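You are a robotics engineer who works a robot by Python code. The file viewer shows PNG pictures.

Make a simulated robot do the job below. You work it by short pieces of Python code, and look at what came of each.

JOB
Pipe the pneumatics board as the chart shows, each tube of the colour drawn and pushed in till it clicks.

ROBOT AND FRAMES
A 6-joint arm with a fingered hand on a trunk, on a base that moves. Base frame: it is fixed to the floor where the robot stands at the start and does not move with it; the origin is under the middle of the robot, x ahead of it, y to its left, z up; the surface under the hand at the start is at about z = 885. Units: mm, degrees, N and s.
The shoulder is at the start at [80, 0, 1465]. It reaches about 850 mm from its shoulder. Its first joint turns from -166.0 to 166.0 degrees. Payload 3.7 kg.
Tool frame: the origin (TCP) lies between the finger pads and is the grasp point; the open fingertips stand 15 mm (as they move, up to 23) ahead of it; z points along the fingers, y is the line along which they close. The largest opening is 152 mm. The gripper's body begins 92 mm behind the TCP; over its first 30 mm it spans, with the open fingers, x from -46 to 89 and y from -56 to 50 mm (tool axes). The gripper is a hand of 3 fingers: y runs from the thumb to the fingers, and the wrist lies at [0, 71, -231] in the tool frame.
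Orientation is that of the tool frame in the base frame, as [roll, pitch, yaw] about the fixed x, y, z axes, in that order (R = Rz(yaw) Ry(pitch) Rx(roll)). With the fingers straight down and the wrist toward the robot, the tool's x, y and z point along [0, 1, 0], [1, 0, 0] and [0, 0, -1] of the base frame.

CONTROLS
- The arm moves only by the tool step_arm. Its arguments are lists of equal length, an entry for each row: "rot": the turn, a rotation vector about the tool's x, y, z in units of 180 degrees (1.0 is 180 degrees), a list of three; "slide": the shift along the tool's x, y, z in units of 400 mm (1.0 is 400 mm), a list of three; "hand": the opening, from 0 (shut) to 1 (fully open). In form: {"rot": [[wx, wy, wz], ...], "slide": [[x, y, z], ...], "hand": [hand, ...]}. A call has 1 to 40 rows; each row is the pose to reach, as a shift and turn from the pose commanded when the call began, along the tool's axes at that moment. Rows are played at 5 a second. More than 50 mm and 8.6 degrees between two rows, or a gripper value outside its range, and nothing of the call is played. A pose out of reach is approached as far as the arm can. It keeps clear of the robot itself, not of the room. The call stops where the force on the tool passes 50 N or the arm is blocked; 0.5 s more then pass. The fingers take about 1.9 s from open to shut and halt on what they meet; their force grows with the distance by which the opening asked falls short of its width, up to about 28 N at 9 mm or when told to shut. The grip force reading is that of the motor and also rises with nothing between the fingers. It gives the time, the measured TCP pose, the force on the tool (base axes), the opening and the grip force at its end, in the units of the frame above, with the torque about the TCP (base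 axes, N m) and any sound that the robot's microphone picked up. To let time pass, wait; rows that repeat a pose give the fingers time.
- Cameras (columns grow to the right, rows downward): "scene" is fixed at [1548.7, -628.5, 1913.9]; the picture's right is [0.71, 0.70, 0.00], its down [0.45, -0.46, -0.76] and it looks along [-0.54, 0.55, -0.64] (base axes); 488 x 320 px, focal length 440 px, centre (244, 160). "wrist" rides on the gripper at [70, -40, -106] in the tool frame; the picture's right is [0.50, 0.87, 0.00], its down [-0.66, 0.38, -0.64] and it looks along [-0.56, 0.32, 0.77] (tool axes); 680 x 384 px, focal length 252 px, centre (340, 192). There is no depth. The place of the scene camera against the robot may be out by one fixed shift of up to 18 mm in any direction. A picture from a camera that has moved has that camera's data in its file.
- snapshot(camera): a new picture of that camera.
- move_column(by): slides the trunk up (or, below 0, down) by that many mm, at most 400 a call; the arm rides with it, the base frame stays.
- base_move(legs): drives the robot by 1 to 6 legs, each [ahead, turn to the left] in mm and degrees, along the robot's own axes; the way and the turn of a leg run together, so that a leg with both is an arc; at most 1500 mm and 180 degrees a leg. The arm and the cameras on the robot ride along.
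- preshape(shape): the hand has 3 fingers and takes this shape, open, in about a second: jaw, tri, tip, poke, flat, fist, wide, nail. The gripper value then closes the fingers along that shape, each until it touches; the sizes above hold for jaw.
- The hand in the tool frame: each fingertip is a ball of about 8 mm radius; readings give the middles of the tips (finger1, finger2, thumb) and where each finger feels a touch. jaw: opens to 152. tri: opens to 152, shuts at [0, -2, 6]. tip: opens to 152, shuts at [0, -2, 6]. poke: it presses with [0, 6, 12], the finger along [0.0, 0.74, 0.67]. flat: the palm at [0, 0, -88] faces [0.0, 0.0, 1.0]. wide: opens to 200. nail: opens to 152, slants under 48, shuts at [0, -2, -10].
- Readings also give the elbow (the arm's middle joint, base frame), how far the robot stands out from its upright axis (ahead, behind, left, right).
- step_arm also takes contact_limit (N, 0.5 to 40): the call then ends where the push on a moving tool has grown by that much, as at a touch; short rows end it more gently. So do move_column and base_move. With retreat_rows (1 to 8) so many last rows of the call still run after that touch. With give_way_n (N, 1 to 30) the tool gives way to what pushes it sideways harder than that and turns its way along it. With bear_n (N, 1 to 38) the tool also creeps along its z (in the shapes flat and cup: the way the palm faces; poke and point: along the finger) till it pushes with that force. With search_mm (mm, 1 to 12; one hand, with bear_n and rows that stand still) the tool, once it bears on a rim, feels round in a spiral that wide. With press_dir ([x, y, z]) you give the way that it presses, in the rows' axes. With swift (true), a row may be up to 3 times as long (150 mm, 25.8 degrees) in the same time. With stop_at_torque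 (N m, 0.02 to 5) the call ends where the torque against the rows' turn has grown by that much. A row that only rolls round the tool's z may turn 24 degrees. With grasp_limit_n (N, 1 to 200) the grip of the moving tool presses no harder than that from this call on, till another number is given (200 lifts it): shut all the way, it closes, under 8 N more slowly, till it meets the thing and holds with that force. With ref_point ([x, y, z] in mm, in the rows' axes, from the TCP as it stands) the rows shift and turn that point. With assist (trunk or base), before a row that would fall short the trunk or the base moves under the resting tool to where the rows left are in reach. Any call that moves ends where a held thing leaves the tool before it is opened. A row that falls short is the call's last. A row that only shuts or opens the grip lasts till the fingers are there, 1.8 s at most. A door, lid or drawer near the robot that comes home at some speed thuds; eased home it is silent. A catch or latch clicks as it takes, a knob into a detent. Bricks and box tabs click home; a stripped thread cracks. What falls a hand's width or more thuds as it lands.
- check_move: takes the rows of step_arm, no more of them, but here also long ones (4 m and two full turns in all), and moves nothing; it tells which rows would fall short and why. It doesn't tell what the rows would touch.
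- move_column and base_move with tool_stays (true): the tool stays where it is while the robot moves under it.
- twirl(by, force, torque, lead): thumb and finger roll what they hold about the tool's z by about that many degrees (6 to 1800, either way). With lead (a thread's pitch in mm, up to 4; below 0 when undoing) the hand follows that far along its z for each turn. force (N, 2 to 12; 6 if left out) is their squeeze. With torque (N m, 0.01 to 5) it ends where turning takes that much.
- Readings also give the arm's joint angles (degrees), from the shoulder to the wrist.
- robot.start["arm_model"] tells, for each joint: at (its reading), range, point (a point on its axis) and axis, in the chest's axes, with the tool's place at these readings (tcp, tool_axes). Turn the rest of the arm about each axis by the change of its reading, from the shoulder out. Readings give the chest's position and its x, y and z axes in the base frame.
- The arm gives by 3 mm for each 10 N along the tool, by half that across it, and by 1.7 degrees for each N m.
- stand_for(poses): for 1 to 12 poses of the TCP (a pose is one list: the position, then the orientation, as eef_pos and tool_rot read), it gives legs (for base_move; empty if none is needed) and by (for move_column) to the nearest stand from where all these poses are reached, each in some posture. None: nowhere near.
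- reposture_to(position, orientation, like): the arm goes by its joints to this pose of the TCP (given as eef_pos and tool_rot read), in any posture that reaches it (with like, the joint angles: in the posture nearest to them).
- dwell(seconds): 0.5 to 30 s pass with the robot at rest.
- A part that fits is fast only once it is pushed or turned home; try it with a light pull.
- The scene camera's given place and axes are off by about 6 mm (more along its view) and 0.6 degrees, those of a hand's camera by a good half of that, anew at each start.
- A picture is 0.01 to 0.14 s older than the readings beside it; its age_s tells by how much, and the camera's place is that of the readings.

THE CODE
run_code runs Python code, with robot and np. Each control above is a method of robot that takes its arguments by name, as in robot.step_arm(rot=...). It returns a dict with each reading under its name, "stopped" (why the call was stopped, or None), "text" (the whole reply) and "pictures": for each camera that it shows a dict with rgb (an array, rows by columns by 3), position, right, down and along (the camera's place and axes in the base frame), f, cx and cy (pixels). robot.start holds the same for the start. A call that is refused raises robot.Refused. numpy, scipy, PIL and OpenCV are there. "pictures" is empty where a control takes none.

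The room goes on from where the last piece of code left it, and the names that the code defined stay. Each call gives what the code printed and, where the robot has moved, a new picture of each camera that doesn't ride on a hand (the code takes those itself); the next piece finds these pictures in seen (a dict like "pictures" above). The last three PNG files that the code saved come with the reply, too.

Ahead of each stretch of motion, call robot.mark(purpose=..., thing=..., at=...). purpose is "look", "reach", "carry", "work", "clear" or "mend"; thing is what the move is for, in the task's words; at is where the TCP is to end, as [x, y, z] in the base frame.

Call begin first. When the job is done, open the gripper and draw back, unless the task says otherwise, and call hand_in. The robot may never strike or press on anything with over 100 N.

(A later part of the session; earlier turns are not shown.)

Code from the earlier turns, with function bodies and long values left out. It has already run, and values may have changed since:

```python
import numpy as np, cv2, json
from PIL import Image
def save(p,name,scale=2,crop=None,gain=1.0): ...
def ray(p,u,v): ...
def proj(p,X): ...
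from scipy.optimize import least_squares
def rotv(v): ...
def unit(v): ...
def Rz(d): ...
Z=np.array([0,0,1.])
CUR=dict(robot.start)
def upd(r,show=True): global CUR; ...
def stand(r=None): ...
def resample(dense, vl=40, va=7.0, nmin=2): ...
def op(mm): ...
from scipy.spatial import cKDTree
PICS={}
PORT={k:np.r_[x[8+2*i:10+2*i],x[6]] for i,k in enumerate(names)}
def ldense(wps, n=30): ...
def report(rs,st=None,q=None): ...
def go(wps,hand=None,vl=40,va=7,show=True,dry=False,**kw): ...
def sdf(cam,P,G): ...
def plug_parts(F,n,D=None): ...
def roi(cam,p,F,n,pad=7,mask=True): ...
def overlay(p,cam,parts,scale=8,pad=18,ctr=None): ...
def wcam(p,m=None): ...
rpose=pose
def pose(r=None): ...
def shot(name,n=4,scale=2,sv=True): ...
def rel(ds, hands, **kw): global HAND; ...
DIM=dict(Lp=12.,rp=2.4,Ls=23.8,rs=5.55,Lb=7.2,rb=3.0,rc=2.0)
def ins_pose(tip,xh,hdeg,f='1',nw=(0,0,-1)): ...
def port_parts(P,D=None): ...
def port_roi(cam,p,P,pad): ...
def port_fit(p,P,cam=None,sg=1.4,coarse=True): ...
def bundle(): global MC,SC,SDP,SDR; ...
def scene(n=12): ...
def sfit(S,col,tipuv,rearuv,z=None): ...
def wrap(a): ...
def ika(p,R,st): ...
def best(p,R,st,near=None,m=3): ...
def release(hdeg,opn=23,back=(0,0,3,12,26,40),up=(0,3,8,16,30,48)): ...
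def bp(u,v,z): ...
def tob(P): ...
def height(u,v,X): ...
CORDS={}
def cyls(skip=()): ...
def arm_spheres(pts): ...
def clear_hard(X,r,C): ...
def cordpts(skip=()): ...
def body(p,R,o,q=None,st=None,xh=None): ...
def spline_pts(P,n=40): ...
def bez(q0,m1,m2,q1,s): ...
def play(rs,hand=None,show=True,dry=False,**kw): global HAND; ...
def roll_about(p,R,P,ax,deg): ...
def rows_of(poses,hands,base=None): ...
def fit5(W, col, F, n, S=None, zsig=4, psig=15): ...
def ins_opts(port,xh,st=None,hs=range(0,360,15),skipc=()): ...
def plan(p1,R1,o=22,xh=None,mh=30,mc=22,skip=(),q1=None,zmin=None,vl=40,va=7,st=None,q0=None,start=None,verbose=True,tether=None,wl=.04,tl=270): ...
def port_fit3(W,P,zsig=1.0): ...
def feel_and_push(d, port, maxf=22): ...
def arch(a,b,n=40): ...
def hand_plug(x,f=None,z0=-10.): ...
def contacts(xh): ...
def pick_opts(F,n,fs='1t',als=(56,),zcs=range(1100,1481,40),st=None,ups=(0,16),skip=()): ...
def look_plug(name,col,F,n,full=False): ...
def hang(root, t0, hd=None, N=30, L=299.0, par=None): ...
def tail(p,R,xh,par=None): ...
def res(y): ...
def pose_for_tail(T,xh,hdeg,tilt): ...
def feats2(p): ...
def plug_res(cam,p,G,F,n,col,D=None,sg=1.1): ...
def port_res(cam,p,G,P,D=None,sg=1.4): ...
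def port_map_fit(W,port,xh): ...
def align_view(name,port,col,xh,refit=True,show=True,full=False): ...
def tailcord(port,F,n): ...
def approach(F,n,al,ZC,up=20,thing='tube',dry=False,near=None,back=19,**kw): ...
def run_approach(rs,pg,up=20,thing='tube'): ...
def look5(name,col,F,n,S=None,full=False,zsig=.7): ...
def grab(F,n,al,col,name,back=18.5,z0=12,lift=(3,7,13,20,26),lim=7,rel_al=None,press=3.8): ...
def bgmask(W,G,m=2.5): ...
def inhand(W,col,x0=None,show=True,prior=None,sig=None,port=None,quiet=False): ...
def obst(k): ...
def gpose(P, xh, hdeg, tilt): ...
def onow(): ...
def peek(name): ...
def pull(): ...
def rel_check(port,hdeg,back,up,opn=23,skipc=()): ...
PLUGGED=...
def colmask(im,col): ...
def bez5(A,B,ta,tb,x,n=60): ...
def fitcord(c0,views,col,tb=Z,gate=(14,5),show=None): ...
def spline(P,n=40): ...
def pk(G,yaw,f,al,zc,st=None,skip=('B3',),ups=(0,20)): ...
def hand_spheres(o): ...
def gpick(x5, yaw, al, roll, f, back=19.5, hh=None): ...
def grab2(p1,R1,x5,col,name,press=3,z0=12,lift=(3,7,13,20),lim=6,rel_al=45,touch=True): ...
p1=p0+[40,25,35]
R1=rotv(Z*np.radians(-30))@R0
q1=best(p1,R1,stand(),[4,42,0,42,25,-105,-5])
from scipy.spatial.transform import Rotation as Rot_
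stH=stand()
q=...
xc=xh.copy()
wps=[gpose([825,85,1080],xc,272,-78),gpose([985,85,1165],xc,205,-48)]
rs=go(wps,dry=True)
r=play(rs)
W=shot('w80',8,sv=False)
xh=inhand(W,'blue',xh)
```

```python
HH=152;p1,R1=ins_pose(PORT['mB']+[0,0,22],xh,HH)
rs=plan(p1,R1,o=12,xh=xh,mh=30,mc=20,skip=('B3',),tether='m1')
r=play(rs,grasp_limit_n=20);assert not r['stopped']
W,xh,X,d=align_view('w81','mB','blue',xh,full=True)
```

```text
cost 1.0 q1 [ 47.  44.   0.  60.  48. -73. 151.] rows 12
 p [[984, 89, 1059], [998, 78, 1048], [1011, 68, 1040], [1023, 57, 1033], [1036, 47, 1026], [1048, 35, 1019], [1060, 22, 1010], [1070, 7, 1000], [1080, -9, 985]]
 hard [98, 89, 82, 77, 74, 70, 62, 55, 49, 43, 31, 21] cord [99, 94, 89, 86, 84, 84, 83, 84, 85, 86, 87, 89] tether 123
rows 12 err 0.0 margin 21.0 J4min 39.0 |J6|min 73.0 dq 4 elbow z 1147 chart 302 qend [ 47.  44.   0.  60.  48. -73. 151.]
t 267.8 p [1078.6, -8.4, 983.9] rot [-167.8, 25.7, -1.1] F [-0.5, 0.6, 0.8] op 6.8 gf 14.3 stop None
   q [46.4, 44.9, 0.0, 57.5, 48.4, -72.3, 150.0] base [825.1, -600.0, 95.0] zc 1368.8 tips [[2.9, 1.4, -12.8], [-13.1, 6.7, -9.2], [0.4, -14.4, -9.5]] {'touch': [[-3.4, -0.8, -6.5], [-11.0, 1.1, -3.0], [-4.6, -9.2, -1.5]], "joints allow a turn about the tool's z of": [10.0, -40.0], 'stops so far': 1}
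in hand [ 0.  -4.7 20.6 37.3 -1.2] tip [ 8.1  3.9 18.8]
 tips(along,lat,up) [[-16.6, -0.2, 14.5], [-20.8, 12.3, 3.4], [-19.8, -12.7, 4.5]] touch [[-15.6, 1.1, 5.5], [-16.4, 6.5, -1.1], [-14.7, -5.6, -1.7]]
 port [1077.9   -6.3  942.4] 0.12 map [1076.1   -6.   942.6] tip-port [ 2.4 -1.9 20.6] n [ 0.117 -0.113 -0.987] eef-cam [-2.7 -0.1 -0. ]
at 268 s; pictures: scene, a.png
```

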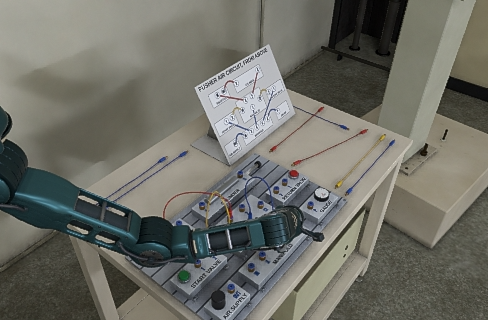

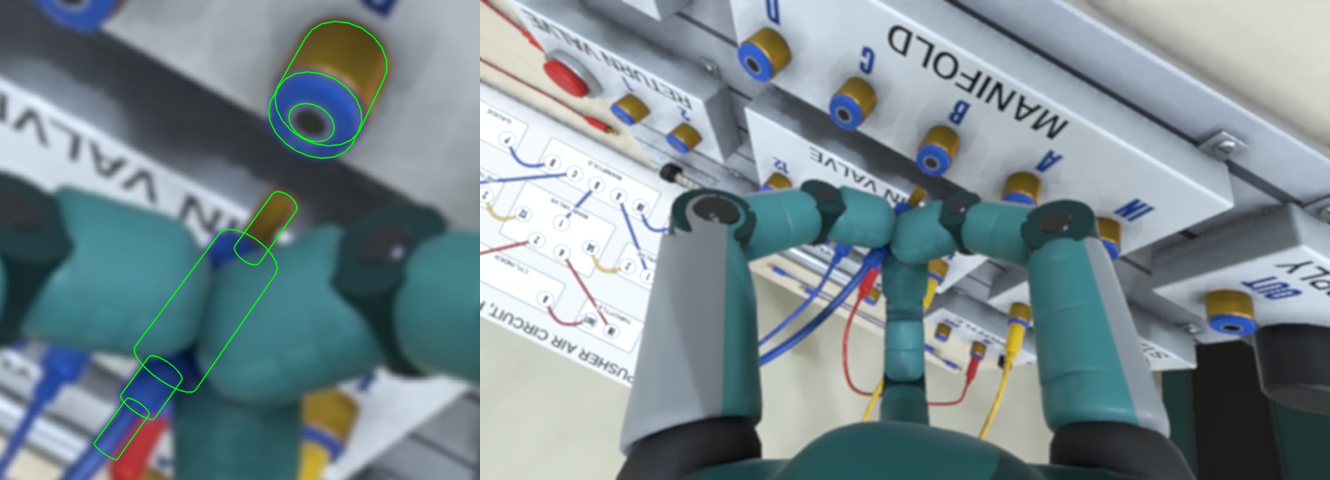

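```python
def realign(W,xh,X,hgt,frac=1.):
    Fh,nh=hand_plug(xh);p0,R0=W['tp'],W['tR'];nw=R0@nh;ax=np.cross(nw,-Z);ang=np.arcsin(np.linalg.norm(ax))*frac
    R1=rotv(unit(ax)*ang)@R0;p1=X+Z*hgt-R1@(Fh+nh*DIM['Lp'])
    rs=resample(ldense([(p0,R0),(p1,R1)]),10,4)
    ok=report(rs);assert ok
    return upd(robot.step_arm(**rows_of(rs,[0]*len(rs),(p0,R0))))
r=realign(W,xh,X,7,.85)
W,xh,X,d=align_view('w82','mB','blue',xh)
```

```text
rows 4 err 0.0 margin 23.0 J4min 51.0 |J6|min 70.0 dq 4 elbow z 1148 chart 414 qend [ 50.  44.   0.  51.  59. -70. 143.]
t 269.1 p [1080.4, -9.2, 971.0] rot [-161.4, 31.3, 2.0] F [-0.5, -0.4, 0.0] op 6.8 gf 14.1 stop None
   q [49.2, 44.5, 0.0, 50.4, 59.2, -69.1, 142.6] base [825.1, -600.0, 95.0] zc 1368.8 tips [[2.9, 1.3, -12.9], [-13.1, 6.7, -9.2], [0.4, -14.4, -9.5]] {'touch': [[-3.4, -0.7, -5.4], [-10.8, 0.7, -3.3], [-4.6, -9.1, -1.9]], "joints allow a turn about the tool's z of": [20.0, -30.0], 'stops so far': 1}
in hand [-0.1 -4.5 21.  33.3 -0.4] tip [ 6.5  3.4 20. ]
 tips(along,lat,up) [[-17.8, -0.2, 14.6], [-20.9, 12.4, 3.2], [-20.4, -12.6, 4.3]] touch [[-15.1, 1.2, 5.0], [-16.5, 6.1, -0.9], [-15.0, -5.4, -1.3]]
 port [1076.1   -7.   942.4] 0.15 map [1076.1   -6.   942.6] tip-port [-0.5  0.6  7.5] n [-0.048  0.009 -0.999] eef-cam [-0.2  0.2  0.6]
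at 269 s; pictures: scene, a.png
```

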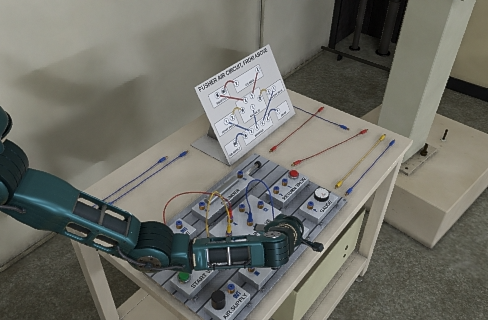

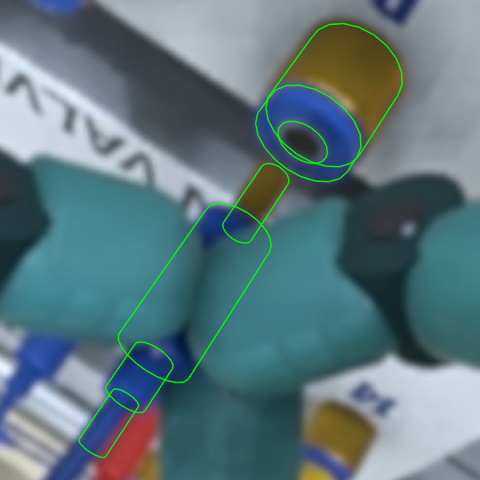

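```python
def feel_and_push(d,port,maxf=22):
    robot.mark(purpose='work',thing='tube end into port '+port,at=(pose()[0]-[d[0],d[1],d[2]+12]).tolist())
    zc_=lambda:(pose()[0][2]+rpose(CUR)[0][2])/2
    z0=zc_();zs=np.arange(2.5,d[2]+11,2.)
    r=rel([[-d[0],-d[1],-z] for z in zs],[0]*len(zs),contact_limit=5,grasp_limit_n=20)
    depth=z0-zc_()-d[2];print('  depth',round(depth,1))
    if depth<2.5 and not r.get('heard'): print('  NOT IN');return False
    if 'snap' not in str(r.get('heard')):
        tot=12-depth+9.;zs=list(np.arange(2,tot,2.))+[tot]
        r=rel([[0,0,-z] for z in zs],[0]*len(zs),contact_limit=maxf)
    print('  depth',round(z0-zc_()-d[2],1),'heard',r.get('heard'),r['moment'])
    return 'snap' in str(r.get('heard'))
ok=feel_and_push(np.array([0,.3,7.5]),'mB');print(ok)
W=peek('w83')
```

```text
t 270.9 p [1080.8, -10.2, 964.6] rot [-161.4, 31.3, 2.0] F [0.2, 0.7, 0.5] op 6.8 gf 20.0 stop stopped in row 6: the force on the tool changed by as much as was asked; the commanded pose now lies on the row's line, as far along as the tool got
   q [49.2, 44.8, 0.0, 48.4, 59.8, -68.2, 140.9] base [825.1, -600.0, 95.0] zc 1368.7 tips [[2.5, 2.2, -12.6], [-12.9, 7.2, -9.8], [0.4, -14.4, -9.5]] {'touch': [[-3.2, -1.5, -4.7], [-11.4, 0.6, -3.5], [-5.0, -9.1, -1.5]], "joints allow a turn about the tool's z of": [20.0, -20.0], 'stops so far': 1, 'stopped in row 6': "the force on the tool changed by as much as was asked; the commanded pose now lies on the row's line, as far along as the tool got"}
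  depth -0.8
  NOT IN
False
at 271 s; pictures: scene, a.png
```

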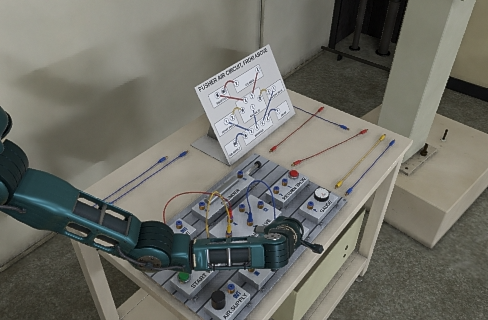

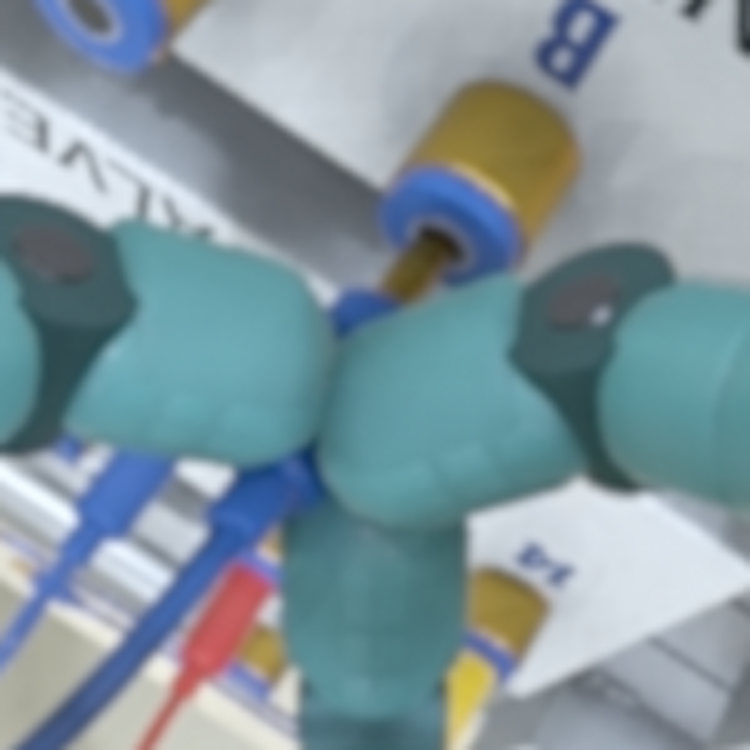

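```python
W,xh,X,d=align_view('w84','mB','blue',xh)
```

```text
in hand [ 0.2 -5.2 20.9 33.2  0.6] tip [ 5.4  3.8 20.4]
 tips(along,lat,up) [[-17.5, 0.4, 15.3], [-20.9, 12.5, 4.7], [-20.5, -12.9, 5.1]] touch [[-14.6, 0.0, 5.3], [-16.8, 6.0, -0.5], [-14.9, -5.7, -1.0]]
 port [1075.    -7.4  942.3] 0.2 map [1076.1   -6.   942.6] tip-port [-1.5  0.8  0.7] n [-0.06  -0.004 -0.998] eef-cam [ 1.1 -0.9  1.2]
at 271 s; pictures: a.png
```

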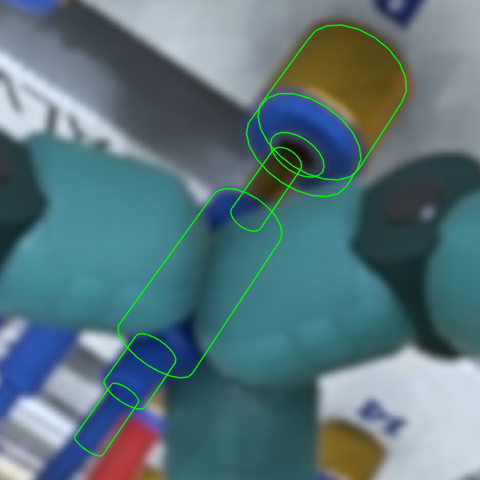

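```python
ok=feel_and_push(np.array([-1.6,.8,.7]),'mB');print(ok)
W=peek('w85')
```

```text
t 272.4 p [1082.4, -10.8, 962.1] rot [-161.2, 31.2, 1.9] F [0.2, 0.4, -0.5] op 6.6 gf 19.7 stop stopped in row 3: the force on the tool changed by as much as was asked; the commanded pose now lies on the row's line, as far along as the tool got
   q [49.5, 44.9, 0.0, 48.0, 60.2, -68.2, 140.3] base [825.1, -600.0, 95.0] zc 1368.7 tips [[2.5, 2.2, -12.6], [-12.9, 7.2, -9.8], [0.4, -14.4, -9.5]] {'touch': [[-2.0, -1.0, -5.4], [-10.8, 1.0, -3.3], [-5.3, -9.2, -2.0]], "joints allow a turn about the tool's z of": [20.0, -20.0], 'stops so far': 1, 'stopped in row 3': "the force on the tool changed by as much as was asked; the commanded pose now lies on the row's line, as far along as the tool got"}
  depth 0.7
  NOT IN
False
at 273 s; pictures: scene, a.png
```

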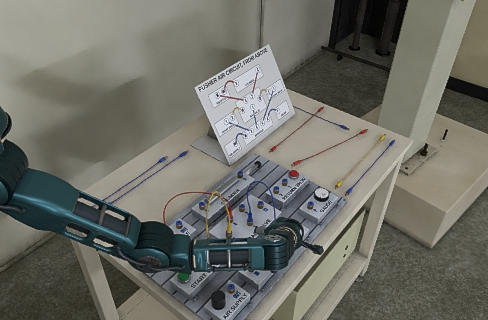

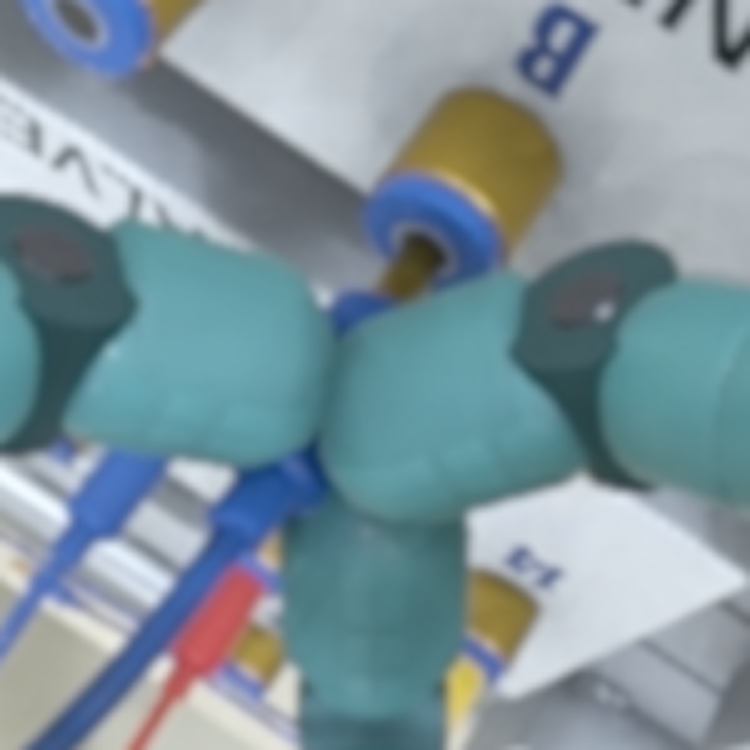

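```python
W,xh,X,d=align_view('w86','mB','blue',xh)
im=np.clip((W['f32'][130:185,320:375]/255)**.6*255,0,255).astype(np.uint8);im0=np.clip((PICS['w84']['f32'][130:185,320:375]/255)**.6*255,0,255).astype(np.uint8)
Image.fromarray(np.hstack([cv2.resize(i,(660,660),interpolation=cv2.INTER_CUBIC) for i in (im0,im)])).save('b.png')
```

```text
in hand [ 0.1 -4.9 20.8 31.9  0.6] tip [ 5.1  3.4 20.4]
 tips(along,lat,up) [[-17.6, 0.5, 15.0], [-20.8, 12.6, 4.3], [-20.4, -12.8, 4.8]] touch [[-14.4, -0.0, 6.5], [-16.0, 6.1, -0.2], [-15.2, -5.5, -1.2]]
 port [1076.8   -6.3  943. ] 0.2 map [1076.1   -6.   942.6] tip-port [ 0.  -0.2  0.2] n [-0.077  0.015 -0.997] eef-cam [-0.8 -1.1 -1.2]
at 273 s; pictures: a.png, b.png
```

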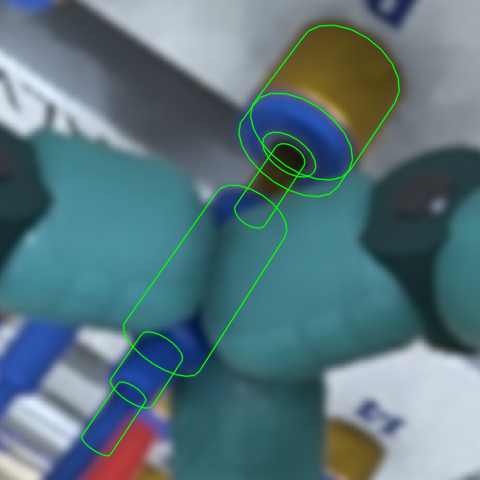

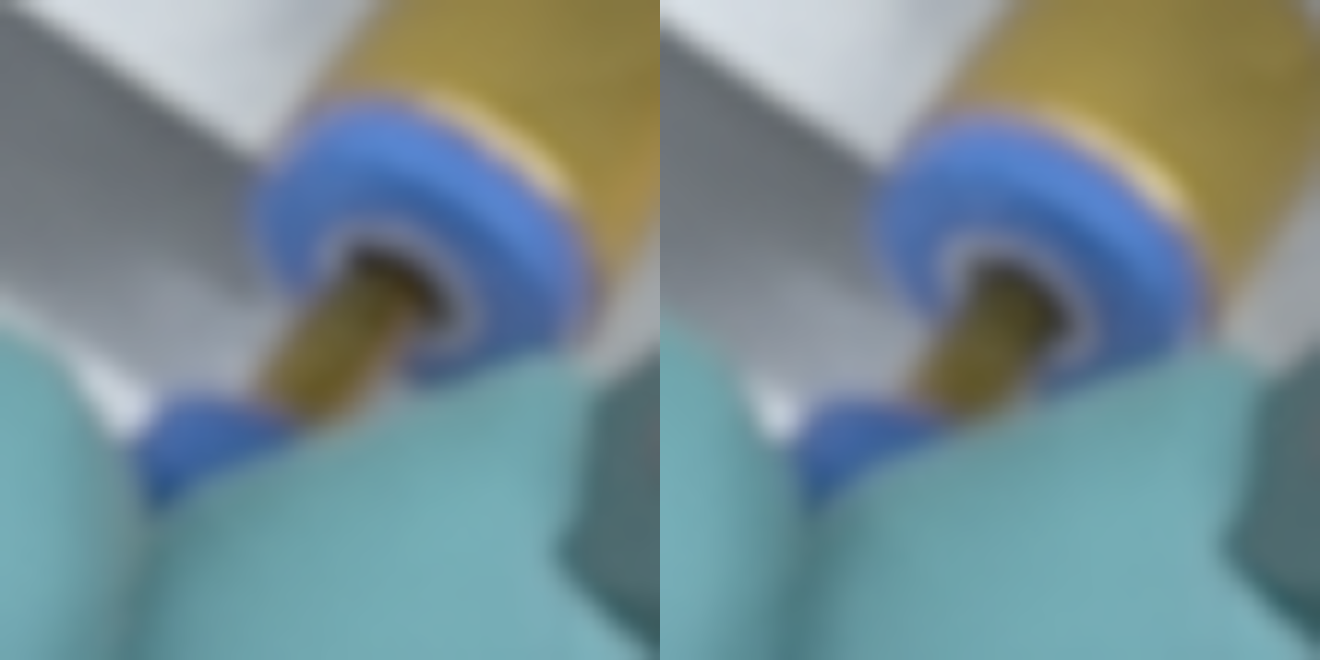

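```python
v=wcam(W)['position']-X;print(v.round());v[2]=0;v=unit(v)*.9
z0=(pose()[0][2]+rpose(CUR)[0][2])/2
ds=[v+Z*.8]+[v-Z*z for z in (1,3,5,7,9,11)]
r=rel(ds,[0]*len(ds),contact_limit=8)
print('depth',z0-(pose()[0][2]+rpose(CUR)[0][2])/2)
W=peek('w87')
```

```text
[125.   5.  82.]
t 274.8 p [1082.6, -9.9, 956.4] rot [-161.0, 31.4, 2.1] F [0.4, 1.8, 0.9] op 6.5 gf 19.8 stop stopped in row 7: the force on the tool changed by as much as was asked; the commanded pose now lies on the row's line, as far along as the tool got
   q [49.5, 45.1, 0.0, 45.9, 61.0, -67.3, 138.6] base [825.1, -600.0, 95.0] zc 1368.7 tips [[2.5, 2.2, -12.6], [-12.9, 7.2, -9.8], [0.4, -14.4, -9.5]] {'touch': [[-1.5, -1.3, -4.9], [-11.8, 1.6, -3.3], [-5.4, -8.5, -2.8]], "joints allow a turn about the tool's z of": [20.0, -20.0], 'stops so far': 1, 'stopped in row 7': "the force on the tool changed by as much as was asked; the commanded pose now lies on the row's line, as far along as the tool got"}
depth 6.431842579011459
at 275 s; pictures: scene, a.png
```

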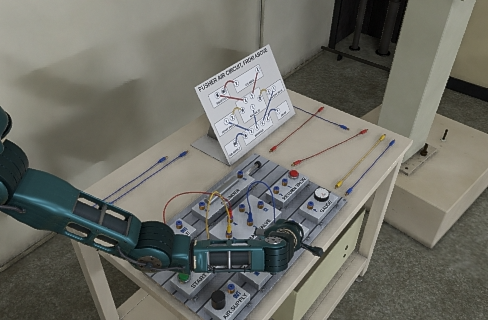

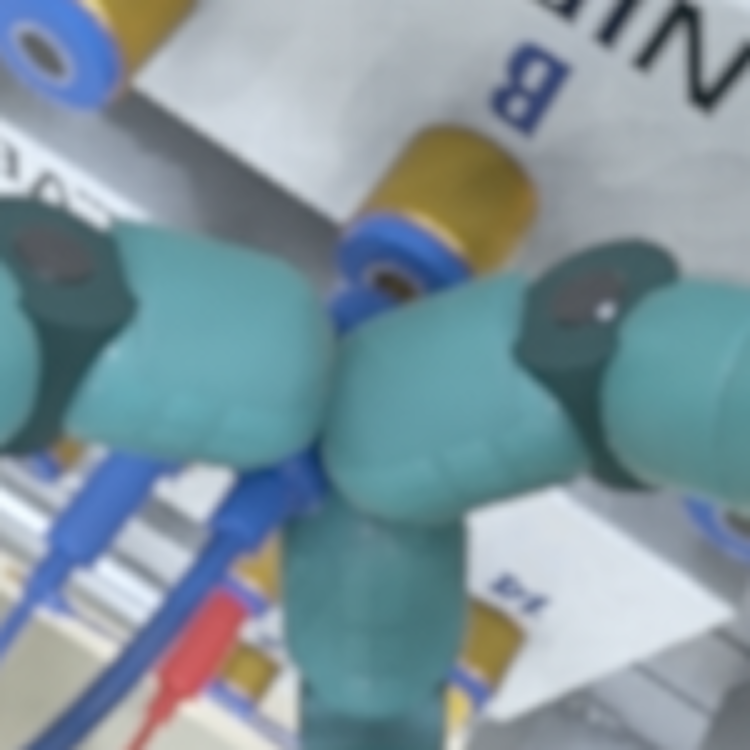

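```python
zs=[2,4,6,8,10,12,14]
r=rel([[0,0,-z] for z in zs],[0]*len(zs),contact_limit=22);print(r.get('heard'),r['moment'])
W=peek('w88')
```

```text
t 276.7 p [1084.2, -11.5, 942.1] rot [-161.6, 31.4, 1.7] F [3.4, -3.2, 1.5] op 0.1 gf 14.7 stop None
   q [49.6, 46.2, 0.0, 40.8, 62.1, -65.7, 135.0] base [825.1, -600.0, 95.0] zc 1370.6 tips [[5.3, 2.4, -8.7], [-8.2, 5.5, -7.3], [-0.7, -9.5, -8.4]] {'touch': [None, [-6.8, 1.1, -7.1], None], "joints allow a turn about the tool's z of": [20.0, -10.0], 'stops so far': 1}
None [0.03, 0.04, 0.02]
at 277 s; pictures: scene, a.png
```

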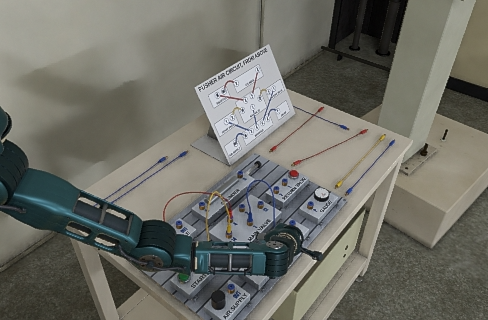

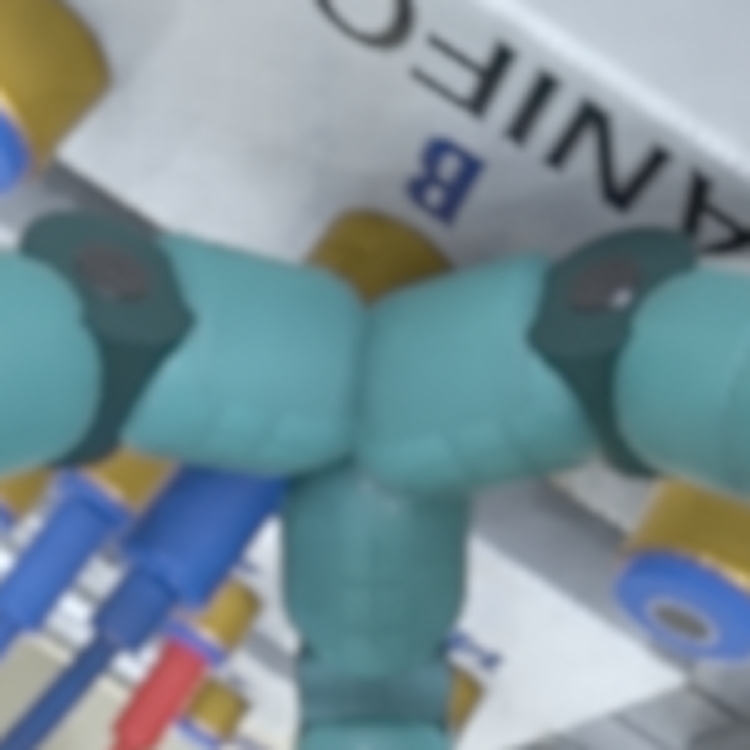

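```python
robot.mark(purpose='mend',thing='blue tube end in port B, gripped anew',at=[1083,-10,956])
h=Rz(HH)@[1,0,0]
r=rel([-h*4,-h*6+Z*5,-h*6+Z*12,-h*6+Z*14,-h*6+Z*14],[0,0,op(10),op(24),op(24)])
W=peek('w89')
```

```text
t 278.2 p [1088.3, -12.4, 954.9] rot [-161.8, 31.5, 1.7] F [-0.4, -0.1, 0.2] op 23.3 gf 0.1 stop None
   q [50.0, 46.0, 0.0, 44.1, 60.9, -67.5, 137.8] base [825.1, -600.0, 95.0] zc 1370.6 tips [[17.5, 10.2, -9.3], [-17.6, 10.0, -10.1], [0.7, -21.0, -11.0]] {"joints allow a turn about the tool's z of": [20.0, -20.0], 'stops so far': 1}
at 278 s; pictures: scene, a.png
```

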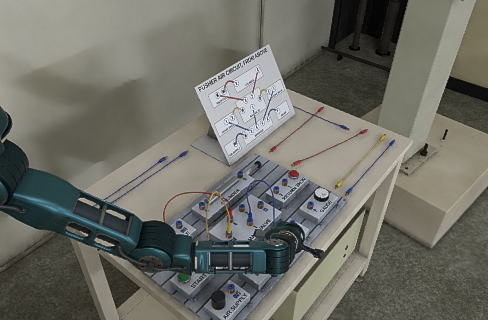

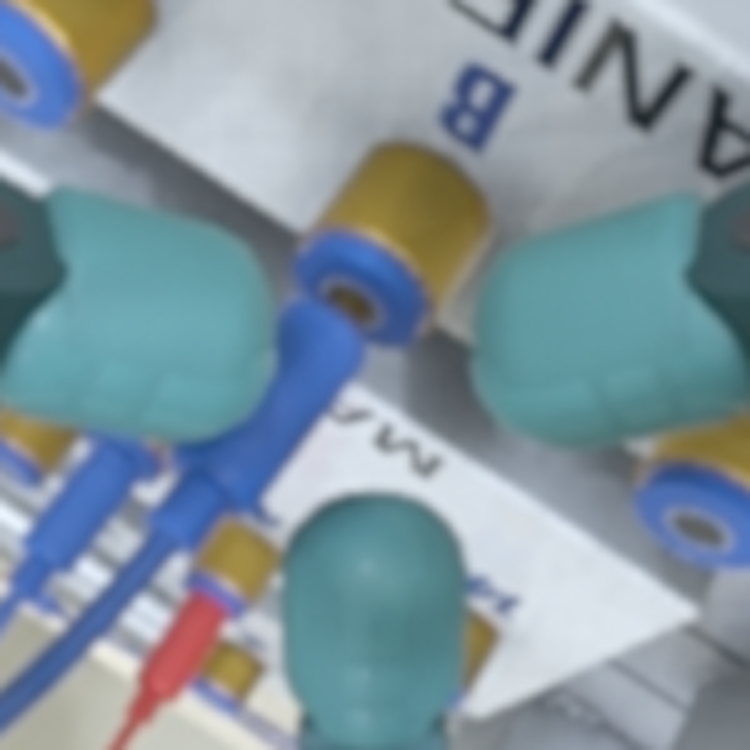

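```python
def fit_inport(W,port,col,depth0=7):
    cam=wcam(W);P=PORT[port];dl=(np.array(W['r']['eef_pos'])-W['tp'])*.45
    Fw0=P-dl+Z*(12-depth0)
    X,fr,rr=port_fit(W,P-dl,cam,sg=1.55);G,_=port_roi(cam,W,X,3)
    G=G[np.min([sdf(cam,Q,G+.5) for Q in plug_parts(Fw0,-Z)],0)>3.5]
    X=least_squares(lambda y:np.r_[port_res(cam,W,G,y,sg=1.55)/.35,(y[2]-P[2])/1.5],X).x
    uv=proj(cam,X);o,dr=ray(cam,*uv);w=1/np.array([1.3,1.3,.65])**2;X=o+dr*(((P-dl-o)*w)@dr/((dr*w)@dr))
    def mk(x): n=unit(np.array([x[1],x[2],-1.]));return X-n*(12-x[0]),n
    x=np.array([depth0,0,0.])
    for sg,pad in ((2.5,8),(1.55,6)):
        G=roi(cam,W,*mk(x),pad);G=G[bgmask(W,G)]
        x=least_squares(lambda x:np.r_[plug_res(cam,W,G,*mk(x),col,sg=sg)/.25,x[1:]/.03],x,x_scale=[1,.03,.03]).x
    Fw,n=mk(x);print(' port',X.round(1),'depth',x[0].round(1),'n',n.round(3))
    Image.fromarray(overlay(W,cam,list(port_parts(X))+list(plug_parts(Fw,n)),pad=6)).save('a.png');return X,Fw,n
X,Fw,nw=fit_inport(W,'mB','blue')
R=W['tR'];print(np.degrees(np.arccos((R.T@nw)[2])),(R.T@nw).round(2),(R.T@(Fw-W['tp'])).round(1))
```

```text
port [1076.1   -7.1  942.9] depth 6.7 n [ 0.039 -0.055 -0.998]
39.54662165581614 [0.55 0.31 0.77] [-7.1 -2.6 14.2]
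at 278 s; pictures: a.png
```

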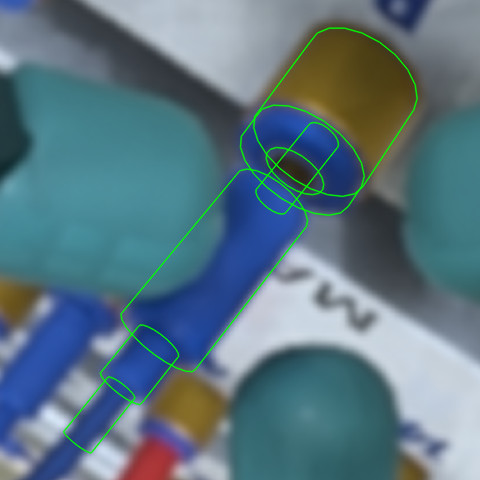

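```python
def chuck(Pw,hdeg,al):
    x_=np.array([0,0,0,al,0.]);p_,R_=ins_pose([0,0,0],x_,hdeg);return np.array(Pw)-R_@np.array([0,0,-4.]),R_
Pc=Fw-nw*16;Pc[:2]=(Pc[:2]+X[:2])/2
for hd,al in ((152,15),(160,15),(165,12),(170,12)):
    p_,R_=chuck(Pc,hd,al);q=best(p_,R_,stand());q2=best(p_-[0,0,12],R_,stand())
    if q is None or q2 is None: print(hd,al,None);continue
    X_,r_=body(p_-[0,0,7],R_,24,q,stand());c=clear_hard(X_,r_,cyls(skip=('mB',)));k=cKDTree(cordpts(('B3',))).query(X_)[0]-r_
    print(hd,al,p_.round(1),q.round(),q2.round(),c.min().round(),c.argmin(),k.min().round())
```

```text
152 15 [1074.7   -6.   960.3] [ 42.  43.   0.  62.  38. -73. 145.] [ 42.  42.   0.  60.  38. -71. 144.] 22.0 1 66.0
160 15 [1074.7   -6.1  960.3] [ 42.  46.   0.  55.  42. -76. 136.] [ 42.  46.   0.  52.  43. -74. 134.] 22.0 1 70.0
165 12 [1074.8   -6.3  960.2] [ 41.  47.   0.  53.  41. -77. 132.] [ 41.  47.   0.  50.  42. -76. 130.] 21.0 1 71.0
170 12 [1074.8   -6.4  960.2] [ 42.  50.   0.  48.  43. -79. 126.] [ 42.  50.   0.  45.  44. -77. 124.] 22.0 1 74.0
at 278 s; pictures: none, as the robot has not moved
```

```python
HH=158;p_,R_=chuck(Pc,HH,15)
r=go([(p_,R_)],op(24),vl=10,va=6)
W=shot('w90',8,sv=False);X,Fw,nw=fit_inport(W,'mB','blue')
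R=W['tR'];nt=R.T@nw;Ft=R.T@(Fw-W['tp']);print(np.degrees(np.arccos(nt[2])),nt.round(2),Ft.round(1),'axis at z=-4',(Ft+nt*(-4-Ft[2])/nt[2]).round(1))
```

```text
rows 6 err 0.0 margin 33.0 J4min 47.0 |J6|min 69.0 dq 4 elbow z 1154 chart 401 qend [ 42.  45.   0.  57.  41. -75. 138.]
t 279.8 p [1072.8, -6.6, 961.9] rot [-172.3, 12.7, 8.5] F [0.2, 0.1, 0.5] op 23.5 gf 0.0 stop None
   q [41.7, 45.6, 0.0, 56.1, 40.8, -74.1, 138.8] base [825.1, -600.0, 95.0] zc 1368.8 tips [[18.4, 10.9, -9.7], [-17.6, 10.0, -10.1], [0.7, -21.0, -11.0]] {"joints allow a turn about the tool's z of": [20.0, -30.0], 'stops so far': 1}
 port [1076.5   -6.9  941.9] depth 9.4 n [ 0.034 -0.045 -0.998]
17.68354368961926 [0.25 0.18 0.95] [ 5.3  3.3 14.3] axis at z=-4 [ 0.6 -0.2 -4. ]
at 280 s; pictures: scene, a.png
```

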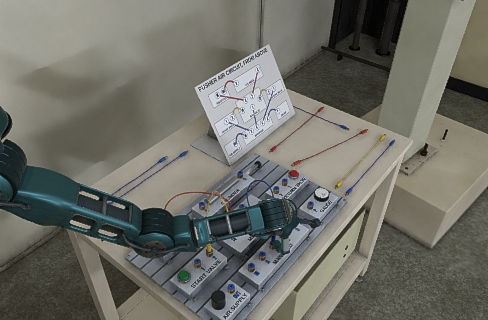

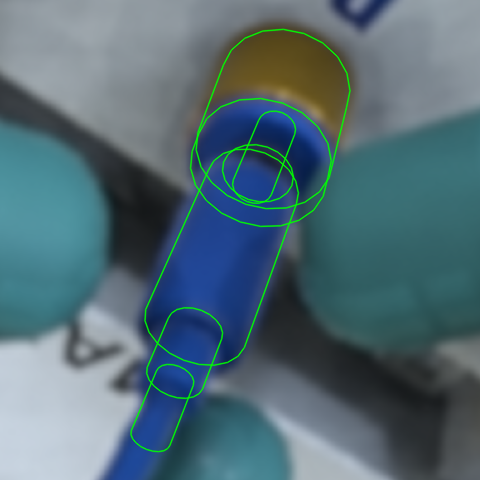

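```python
r=rel([[0,0,0]]*3,[0]*3,grasp_limit_n=22)
if sum(t is not None for t in r.get('touch',[]))==3:
    robot.mark(purpose='work',thing='tube end into port mB',at=(pose()[0]-[0,0,6]).tolist())
    zs=[2,4,6,8,10,12];r=rel([[0,0,-z] for z in zs],[0]*len(zs),contact_limit=22);print(r.get('heard'),r['moment'])
W=peek('w91')
```

```text
t 281.3 p [1075.7, -7.1, 959.3] rot [-172.4, 12.6, 8.4] F [2.5, -0.9, 0.0] op 8.2 gf 21.8 stop None
   q [41.8, 45.6, 0.0, 56.2, 40.7, -74.1, 138.7] base [825.1, -600.0, 95.0] zc 1370.4 tips [[12.1, 6.9, -10.0], [-9.2, 5.9, -11.4], [-0.4, -11.3, -10.5]] {'mean force': [1.18, -0.46, 0.16], 'touch': [[5.8, 4.1, -3.3], [-5.2, 3.4, -9.2], [-0.3, -5.5, -11.0]], "joints allow a turn about the tool's z of": [20.0, -30.0], 'stops so far': 1}
t 282.9 p [1076.4, -6.3, 958.2] rot [-172.0, 12.3, 8.6] F [2.6, -3.4, 13.1] op 9.8 gf 22.5 stop None
   q [41.8, 45.8, 0.0, 54.6, 41.1, -72.9, 137.6] base [825.1, -600.0, 95.0] zc 1370.0 tips [[10.3, 7.1, -11.6], [-9.2, 5.9, -11.4], [-0.4, -11.3, -10.5]] {'touch': [[6.2, 3.9, -3.6], [-4.8, 3.2, -8.2], [-0.5, -6.2, -11.1]], "joints allow a turn about the tool's z of": [30.0, -30.0], 'stops so far': 1}
None [-0.1, -0.09, 0.02]
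at 283 s; pictures: scene, a.png
```

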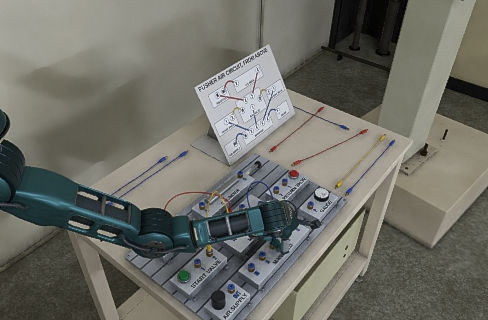

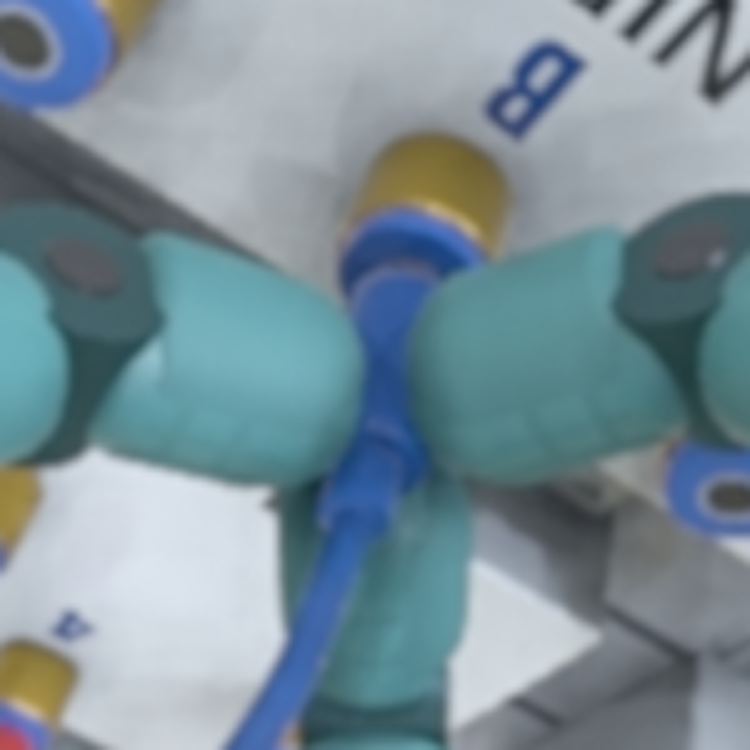

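```python
zs=[2,4,6,8];r=rel([[.8,-1,-z] for z in zs],[0]*len(zs),contact_limit=14);print(r.get('heard'),r['moment'])
W=peek('w92')
```

```text
t 283.9 p [1075.8, -6.7, 952.6] rot [-171.9, 12.4, 8.4] F [0.7, -2.1, 16.5] op 10.2 gf 22.2 stop None
   q [41.8, 45.7, 0.0, 53.5, 41.4, -71.9, 136.7] base [825.1, -599.9, 95.0] zc 1370.7 tips [[11.2, 6.2, -11.8], [-9.2, 5.9, -11.4], [-0.4, -11.3, -10.5]] {'touch': [[6.2, 3.9, -4.0], [-4.9, 2.4, -7.9], [-1.0, -6.3, -10.2]], "joints allow a turn about the tool's z of": [30.0, -30.0], 'heard': 'snap', 'stops so far': 1}
snap [-0.1, -0.09, 0.0]
at 284 s; pictures: scene, a.png
```

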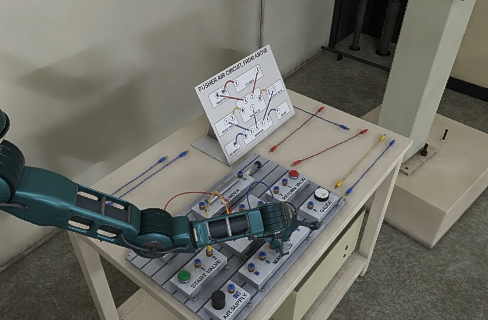

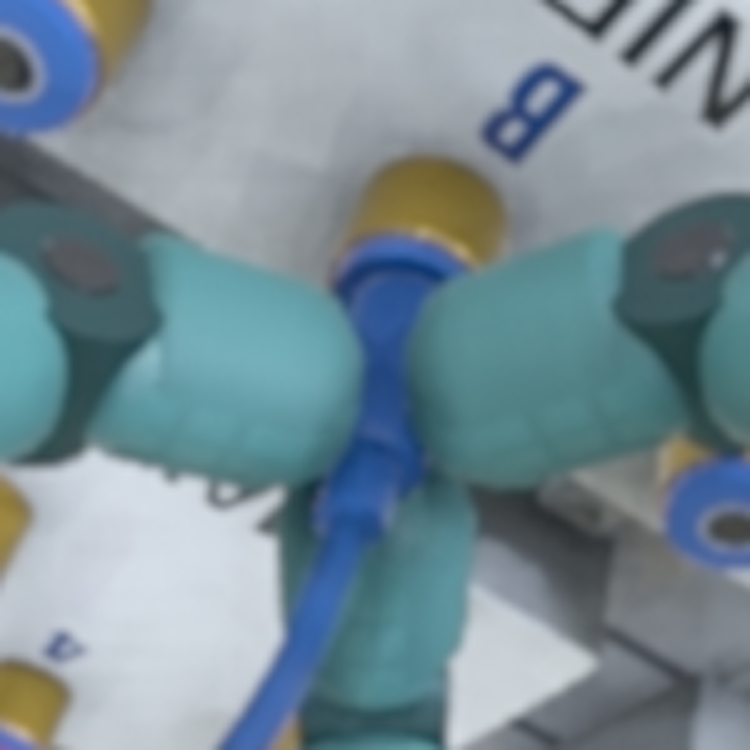

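```python
def pull(target=6.):
    f0=CUR['ft_force'][2];u=max(f0,0)*.45+3.
    r=rel([[0,0,z] for z in (u*.5,u,u)],[0]*3);f1=r['ft_force'][2] if not r.get('mean force') else r['mean force'][2]
    if f1>-4.5:
        c=np.clip(u/max(f0-f1,1),.4,.8);u2=min((f1+target)*c,8)
        r=rel([[0,0,z] for z in (u2*.6,u2,u2,u2)],[0]*4);f1=r['mean force'][2]
    print('  pull holds',-f1,'N');return f1<-3.5
ok=pull()
if ok:
    PLUGGED|={'mB'}
    rel_check('mB',HH,(0,2,10,24,42,60),(0,4,10,18,30,45),opn=25,skipc=('B3',))
```

```text
t 284.9 p [1076.0, -5.7, 953.9] rot [-172.3, 12.6, 8.6] F [1.2, -0.3, 2.9] op 9.7 gf 21.5 stop None
   q [41.8, 45.6, 0.0, 54.5, 41.1, -72.8, 137.5] base [825.1, -599.9, 95.0] zc 1370.0 tips [[11.5, 6.4, -10.1], [-9.2, 5.9, -11.4], [-0.4, -11.3, -10.5]] {'touch': [[6.1, 4.7, -3.7], [-6.1, 2.3, -9.0], [-0.4, -6.3, -12.3]], "joints allow a turn about the tool's z of": [30.0, -30.0], 'stops so far': 1}
t 286.2 p [1075.5, -6.3, 954.9] rot [-172.4, 12.8, 8.5] F [2.3, 0.0, 0.2] op 8.0 gf 15.4 stop None
   q [41.9, 45.4, 0.0, 55.5, 41.0, -73.6, 138.1] base [825.1, -600.0, 95.0] zc 1370.1 tips [[11.6, 5.5, -10.1], [-9.9, 6.1, -10.2], [0.2, -11.5, -10.1]] {'mean force': [2.25, 0.81, 0.17], 'touch': [[5.8, 3.9, -2.6], [-6.4, 3.5, -10.2], [-0.7, -5.5, -10.1]], "joints allow a turn about the tool's z of": [20.0, -30.0], 'stops so far': 1}
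  pull holds -0.17 N
at 286 s; pictures: scene
```

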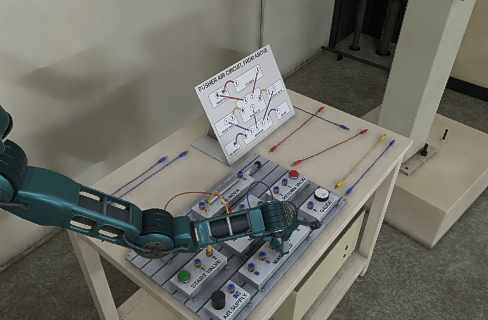

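```python
r=rel([[0,0,z] for z in (2.5,5,5,5)],[0]*4)
W=peek('w93')
```

```text
t 287.6 p [1074.5, -5.8, 961.5] rot [-172.3, 12.7, 8.5] F [1.9, 0.4, 0.6] op 6.3 gf 15.6 stop None
   q [41.8, 45.5, 0.0, 56.7, 40.8, -74.5, 139.0] base [825.1, -600.0, 95.0] zc 1370.1 tips [[10.3, 6.2, -11.4], [-9.9, 6.1, -10.2], [-0.2, -11.4, -8.6]] {'mean force': [1.49, -0.3, -0.19], 'touch': [[4.9, 1.6, -4.6], [-4.3, 2.1, -2.9], [-0.3, -6.5, -2.9]], "joints allow a turn about the tool's z of": [20.0, -30.0], 'stops so far': 1}
at 288 s; pictures: scene, a.png
```

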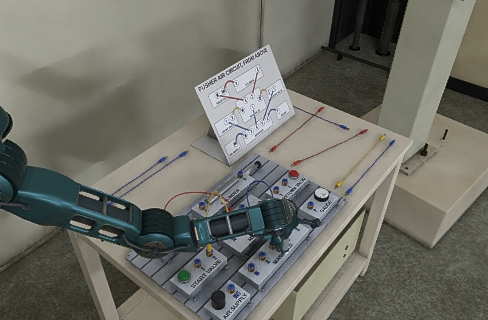

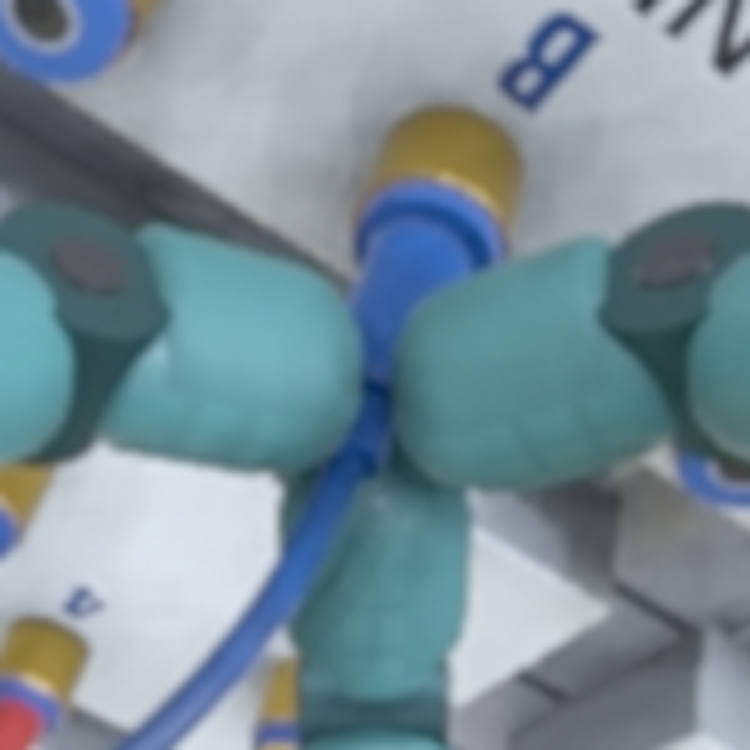

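```python
r=rel([[.5,0,0],[.5,0,-6],[.5,0,-13],[.5,0,-13],[.5,0,-13]],[op(17),op(17),op(17),0,0],contact_limit=12)
r=rel([[0,0,z] for z in (2,4,6,6,6)],[0]*5)
W=peek('w94')
```

```text
t 290.5 p [1075.4, -6.4, 950.3] rot [-172.4, 12.6, 8.4] F [2.7, -0.4, -0.7] op 8.6 gf 22.0 stop None
   q [41.9, 45.3, 0.0, 54.4, 41.1, -72.7, 137.3] base [825.1, -600.0, 95.0] zc 1369.0 tips [[10.1, 6.1, -10.2], [-9.8, 6.4, -10.8], [0.4, -12.0, -10.1]] {'mean force': [2.17, -0.63, 0.02], 'touch': [[5.5, 3.3, -3.1], [-6.3, 1.9, -8.9], [-2.0, -6.8, -11.0]], "joints allow a turn about the tool's z of": [30.0, -30.0], 'stops so far': 1}
t 291.6 p [1074.9, -6.9, 952.5] rot [-172.7, 12.6, 8.4] F [4.3, 0.4, -8.0] op 7.2 gf 21.8 stop None
   q [41.9, 45.2, 0.0, 55.3, 40.8, -73.4, 137.9] base [825.1, -600.0, 95.0] zc 1370.6 tips [[10.1, 6.1, -10.2], [-10.4, 6.6, -9.9], [0.4, -12.0, -10.1]] {'mean force': [4.01, 0.62, -7.97], 'touch': [[4.1, 3.0, -3.8], [-6.0, 2.4, -11.9], [-0.5, -7.6, -9.9]], "joints allow a turn about the tool's z of": [20.0, -30.0], 'stops so far': 1}
at 292 s; pictures: scene, a.png
```

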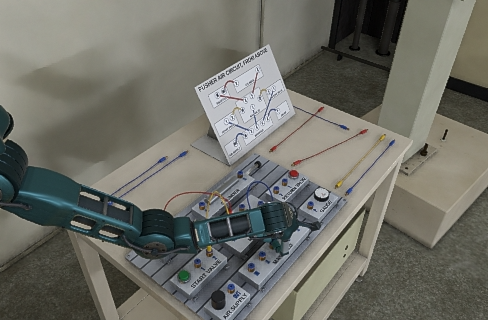

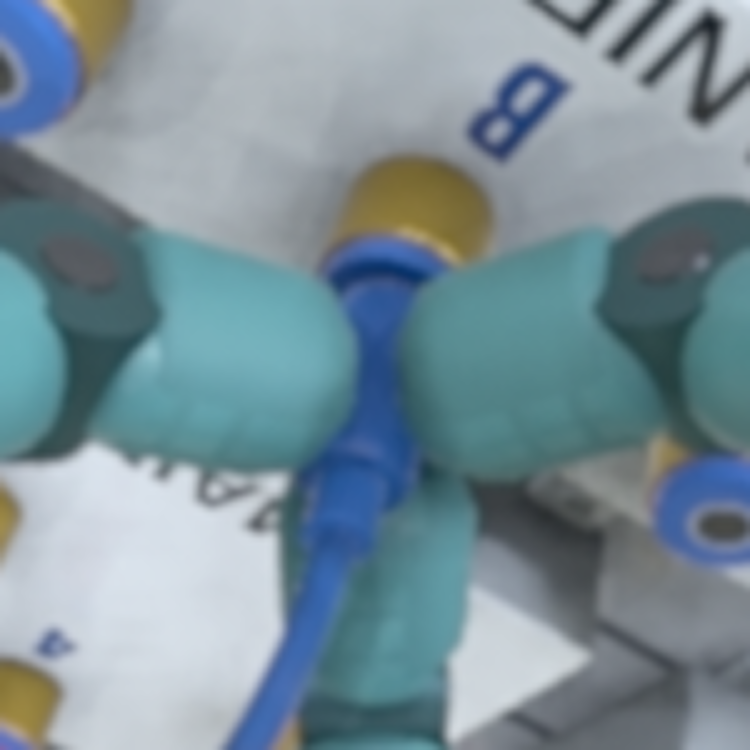

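```python
PLUGGED|={'mB'};CORDS['B3']=arch('m1','mB')
bk,up=(0,3,12,26,44,62),(0,3,8,15,25,38)
if rel_check('mB',HH,bk,up,opn=25,skipc=('B3',))>3:
    release(HH,25,bk,up)
    W=shot('w95',4,sv=False);save(W,'a.png',2)
    S=scene();save(S,'s.png',8,(190,160,310,260))
```

```text
[(0, 0, 20, 2, 71, 23), (3, 3, 22, 1, 72, 23), (12, 8, 27, 18, 80, 23), (26, 15, 30, 18, 94, 23), (44, 25, 41, 18, 112, 23), (62, 38, 58, 19, 131, 23)]
rows 6 err 0.0 margin 35.0 J4min 52.0 |J6|min 73.0 dq 2 elbow z 1153 chart 401 qend [ 48.  50.   0.  52.  43. -79. 134.]
t 294.0 p [1131.6, -28.7, 993.4] rot [-172.3, 12.7, 8.5] F [0.2, -0.1, -0.4] op 24.8 gf 0.1 stop None
   q [48.0, 51.3, 0.0, 51.5, 43.2, -79.0, 134.8] base [825.1, -600.0, 95.0] zc 1369.4 tips [[17.4, 9.2, -10.5], [-17.0, 9.7, -9.4], [-0.7, -19.7, -9.8]] {"joints allow a turn about the tool's z of": [30.0, -20.0], 'stops so far': 1}
at 294 s; pictures: scene, a.png, s.png
```

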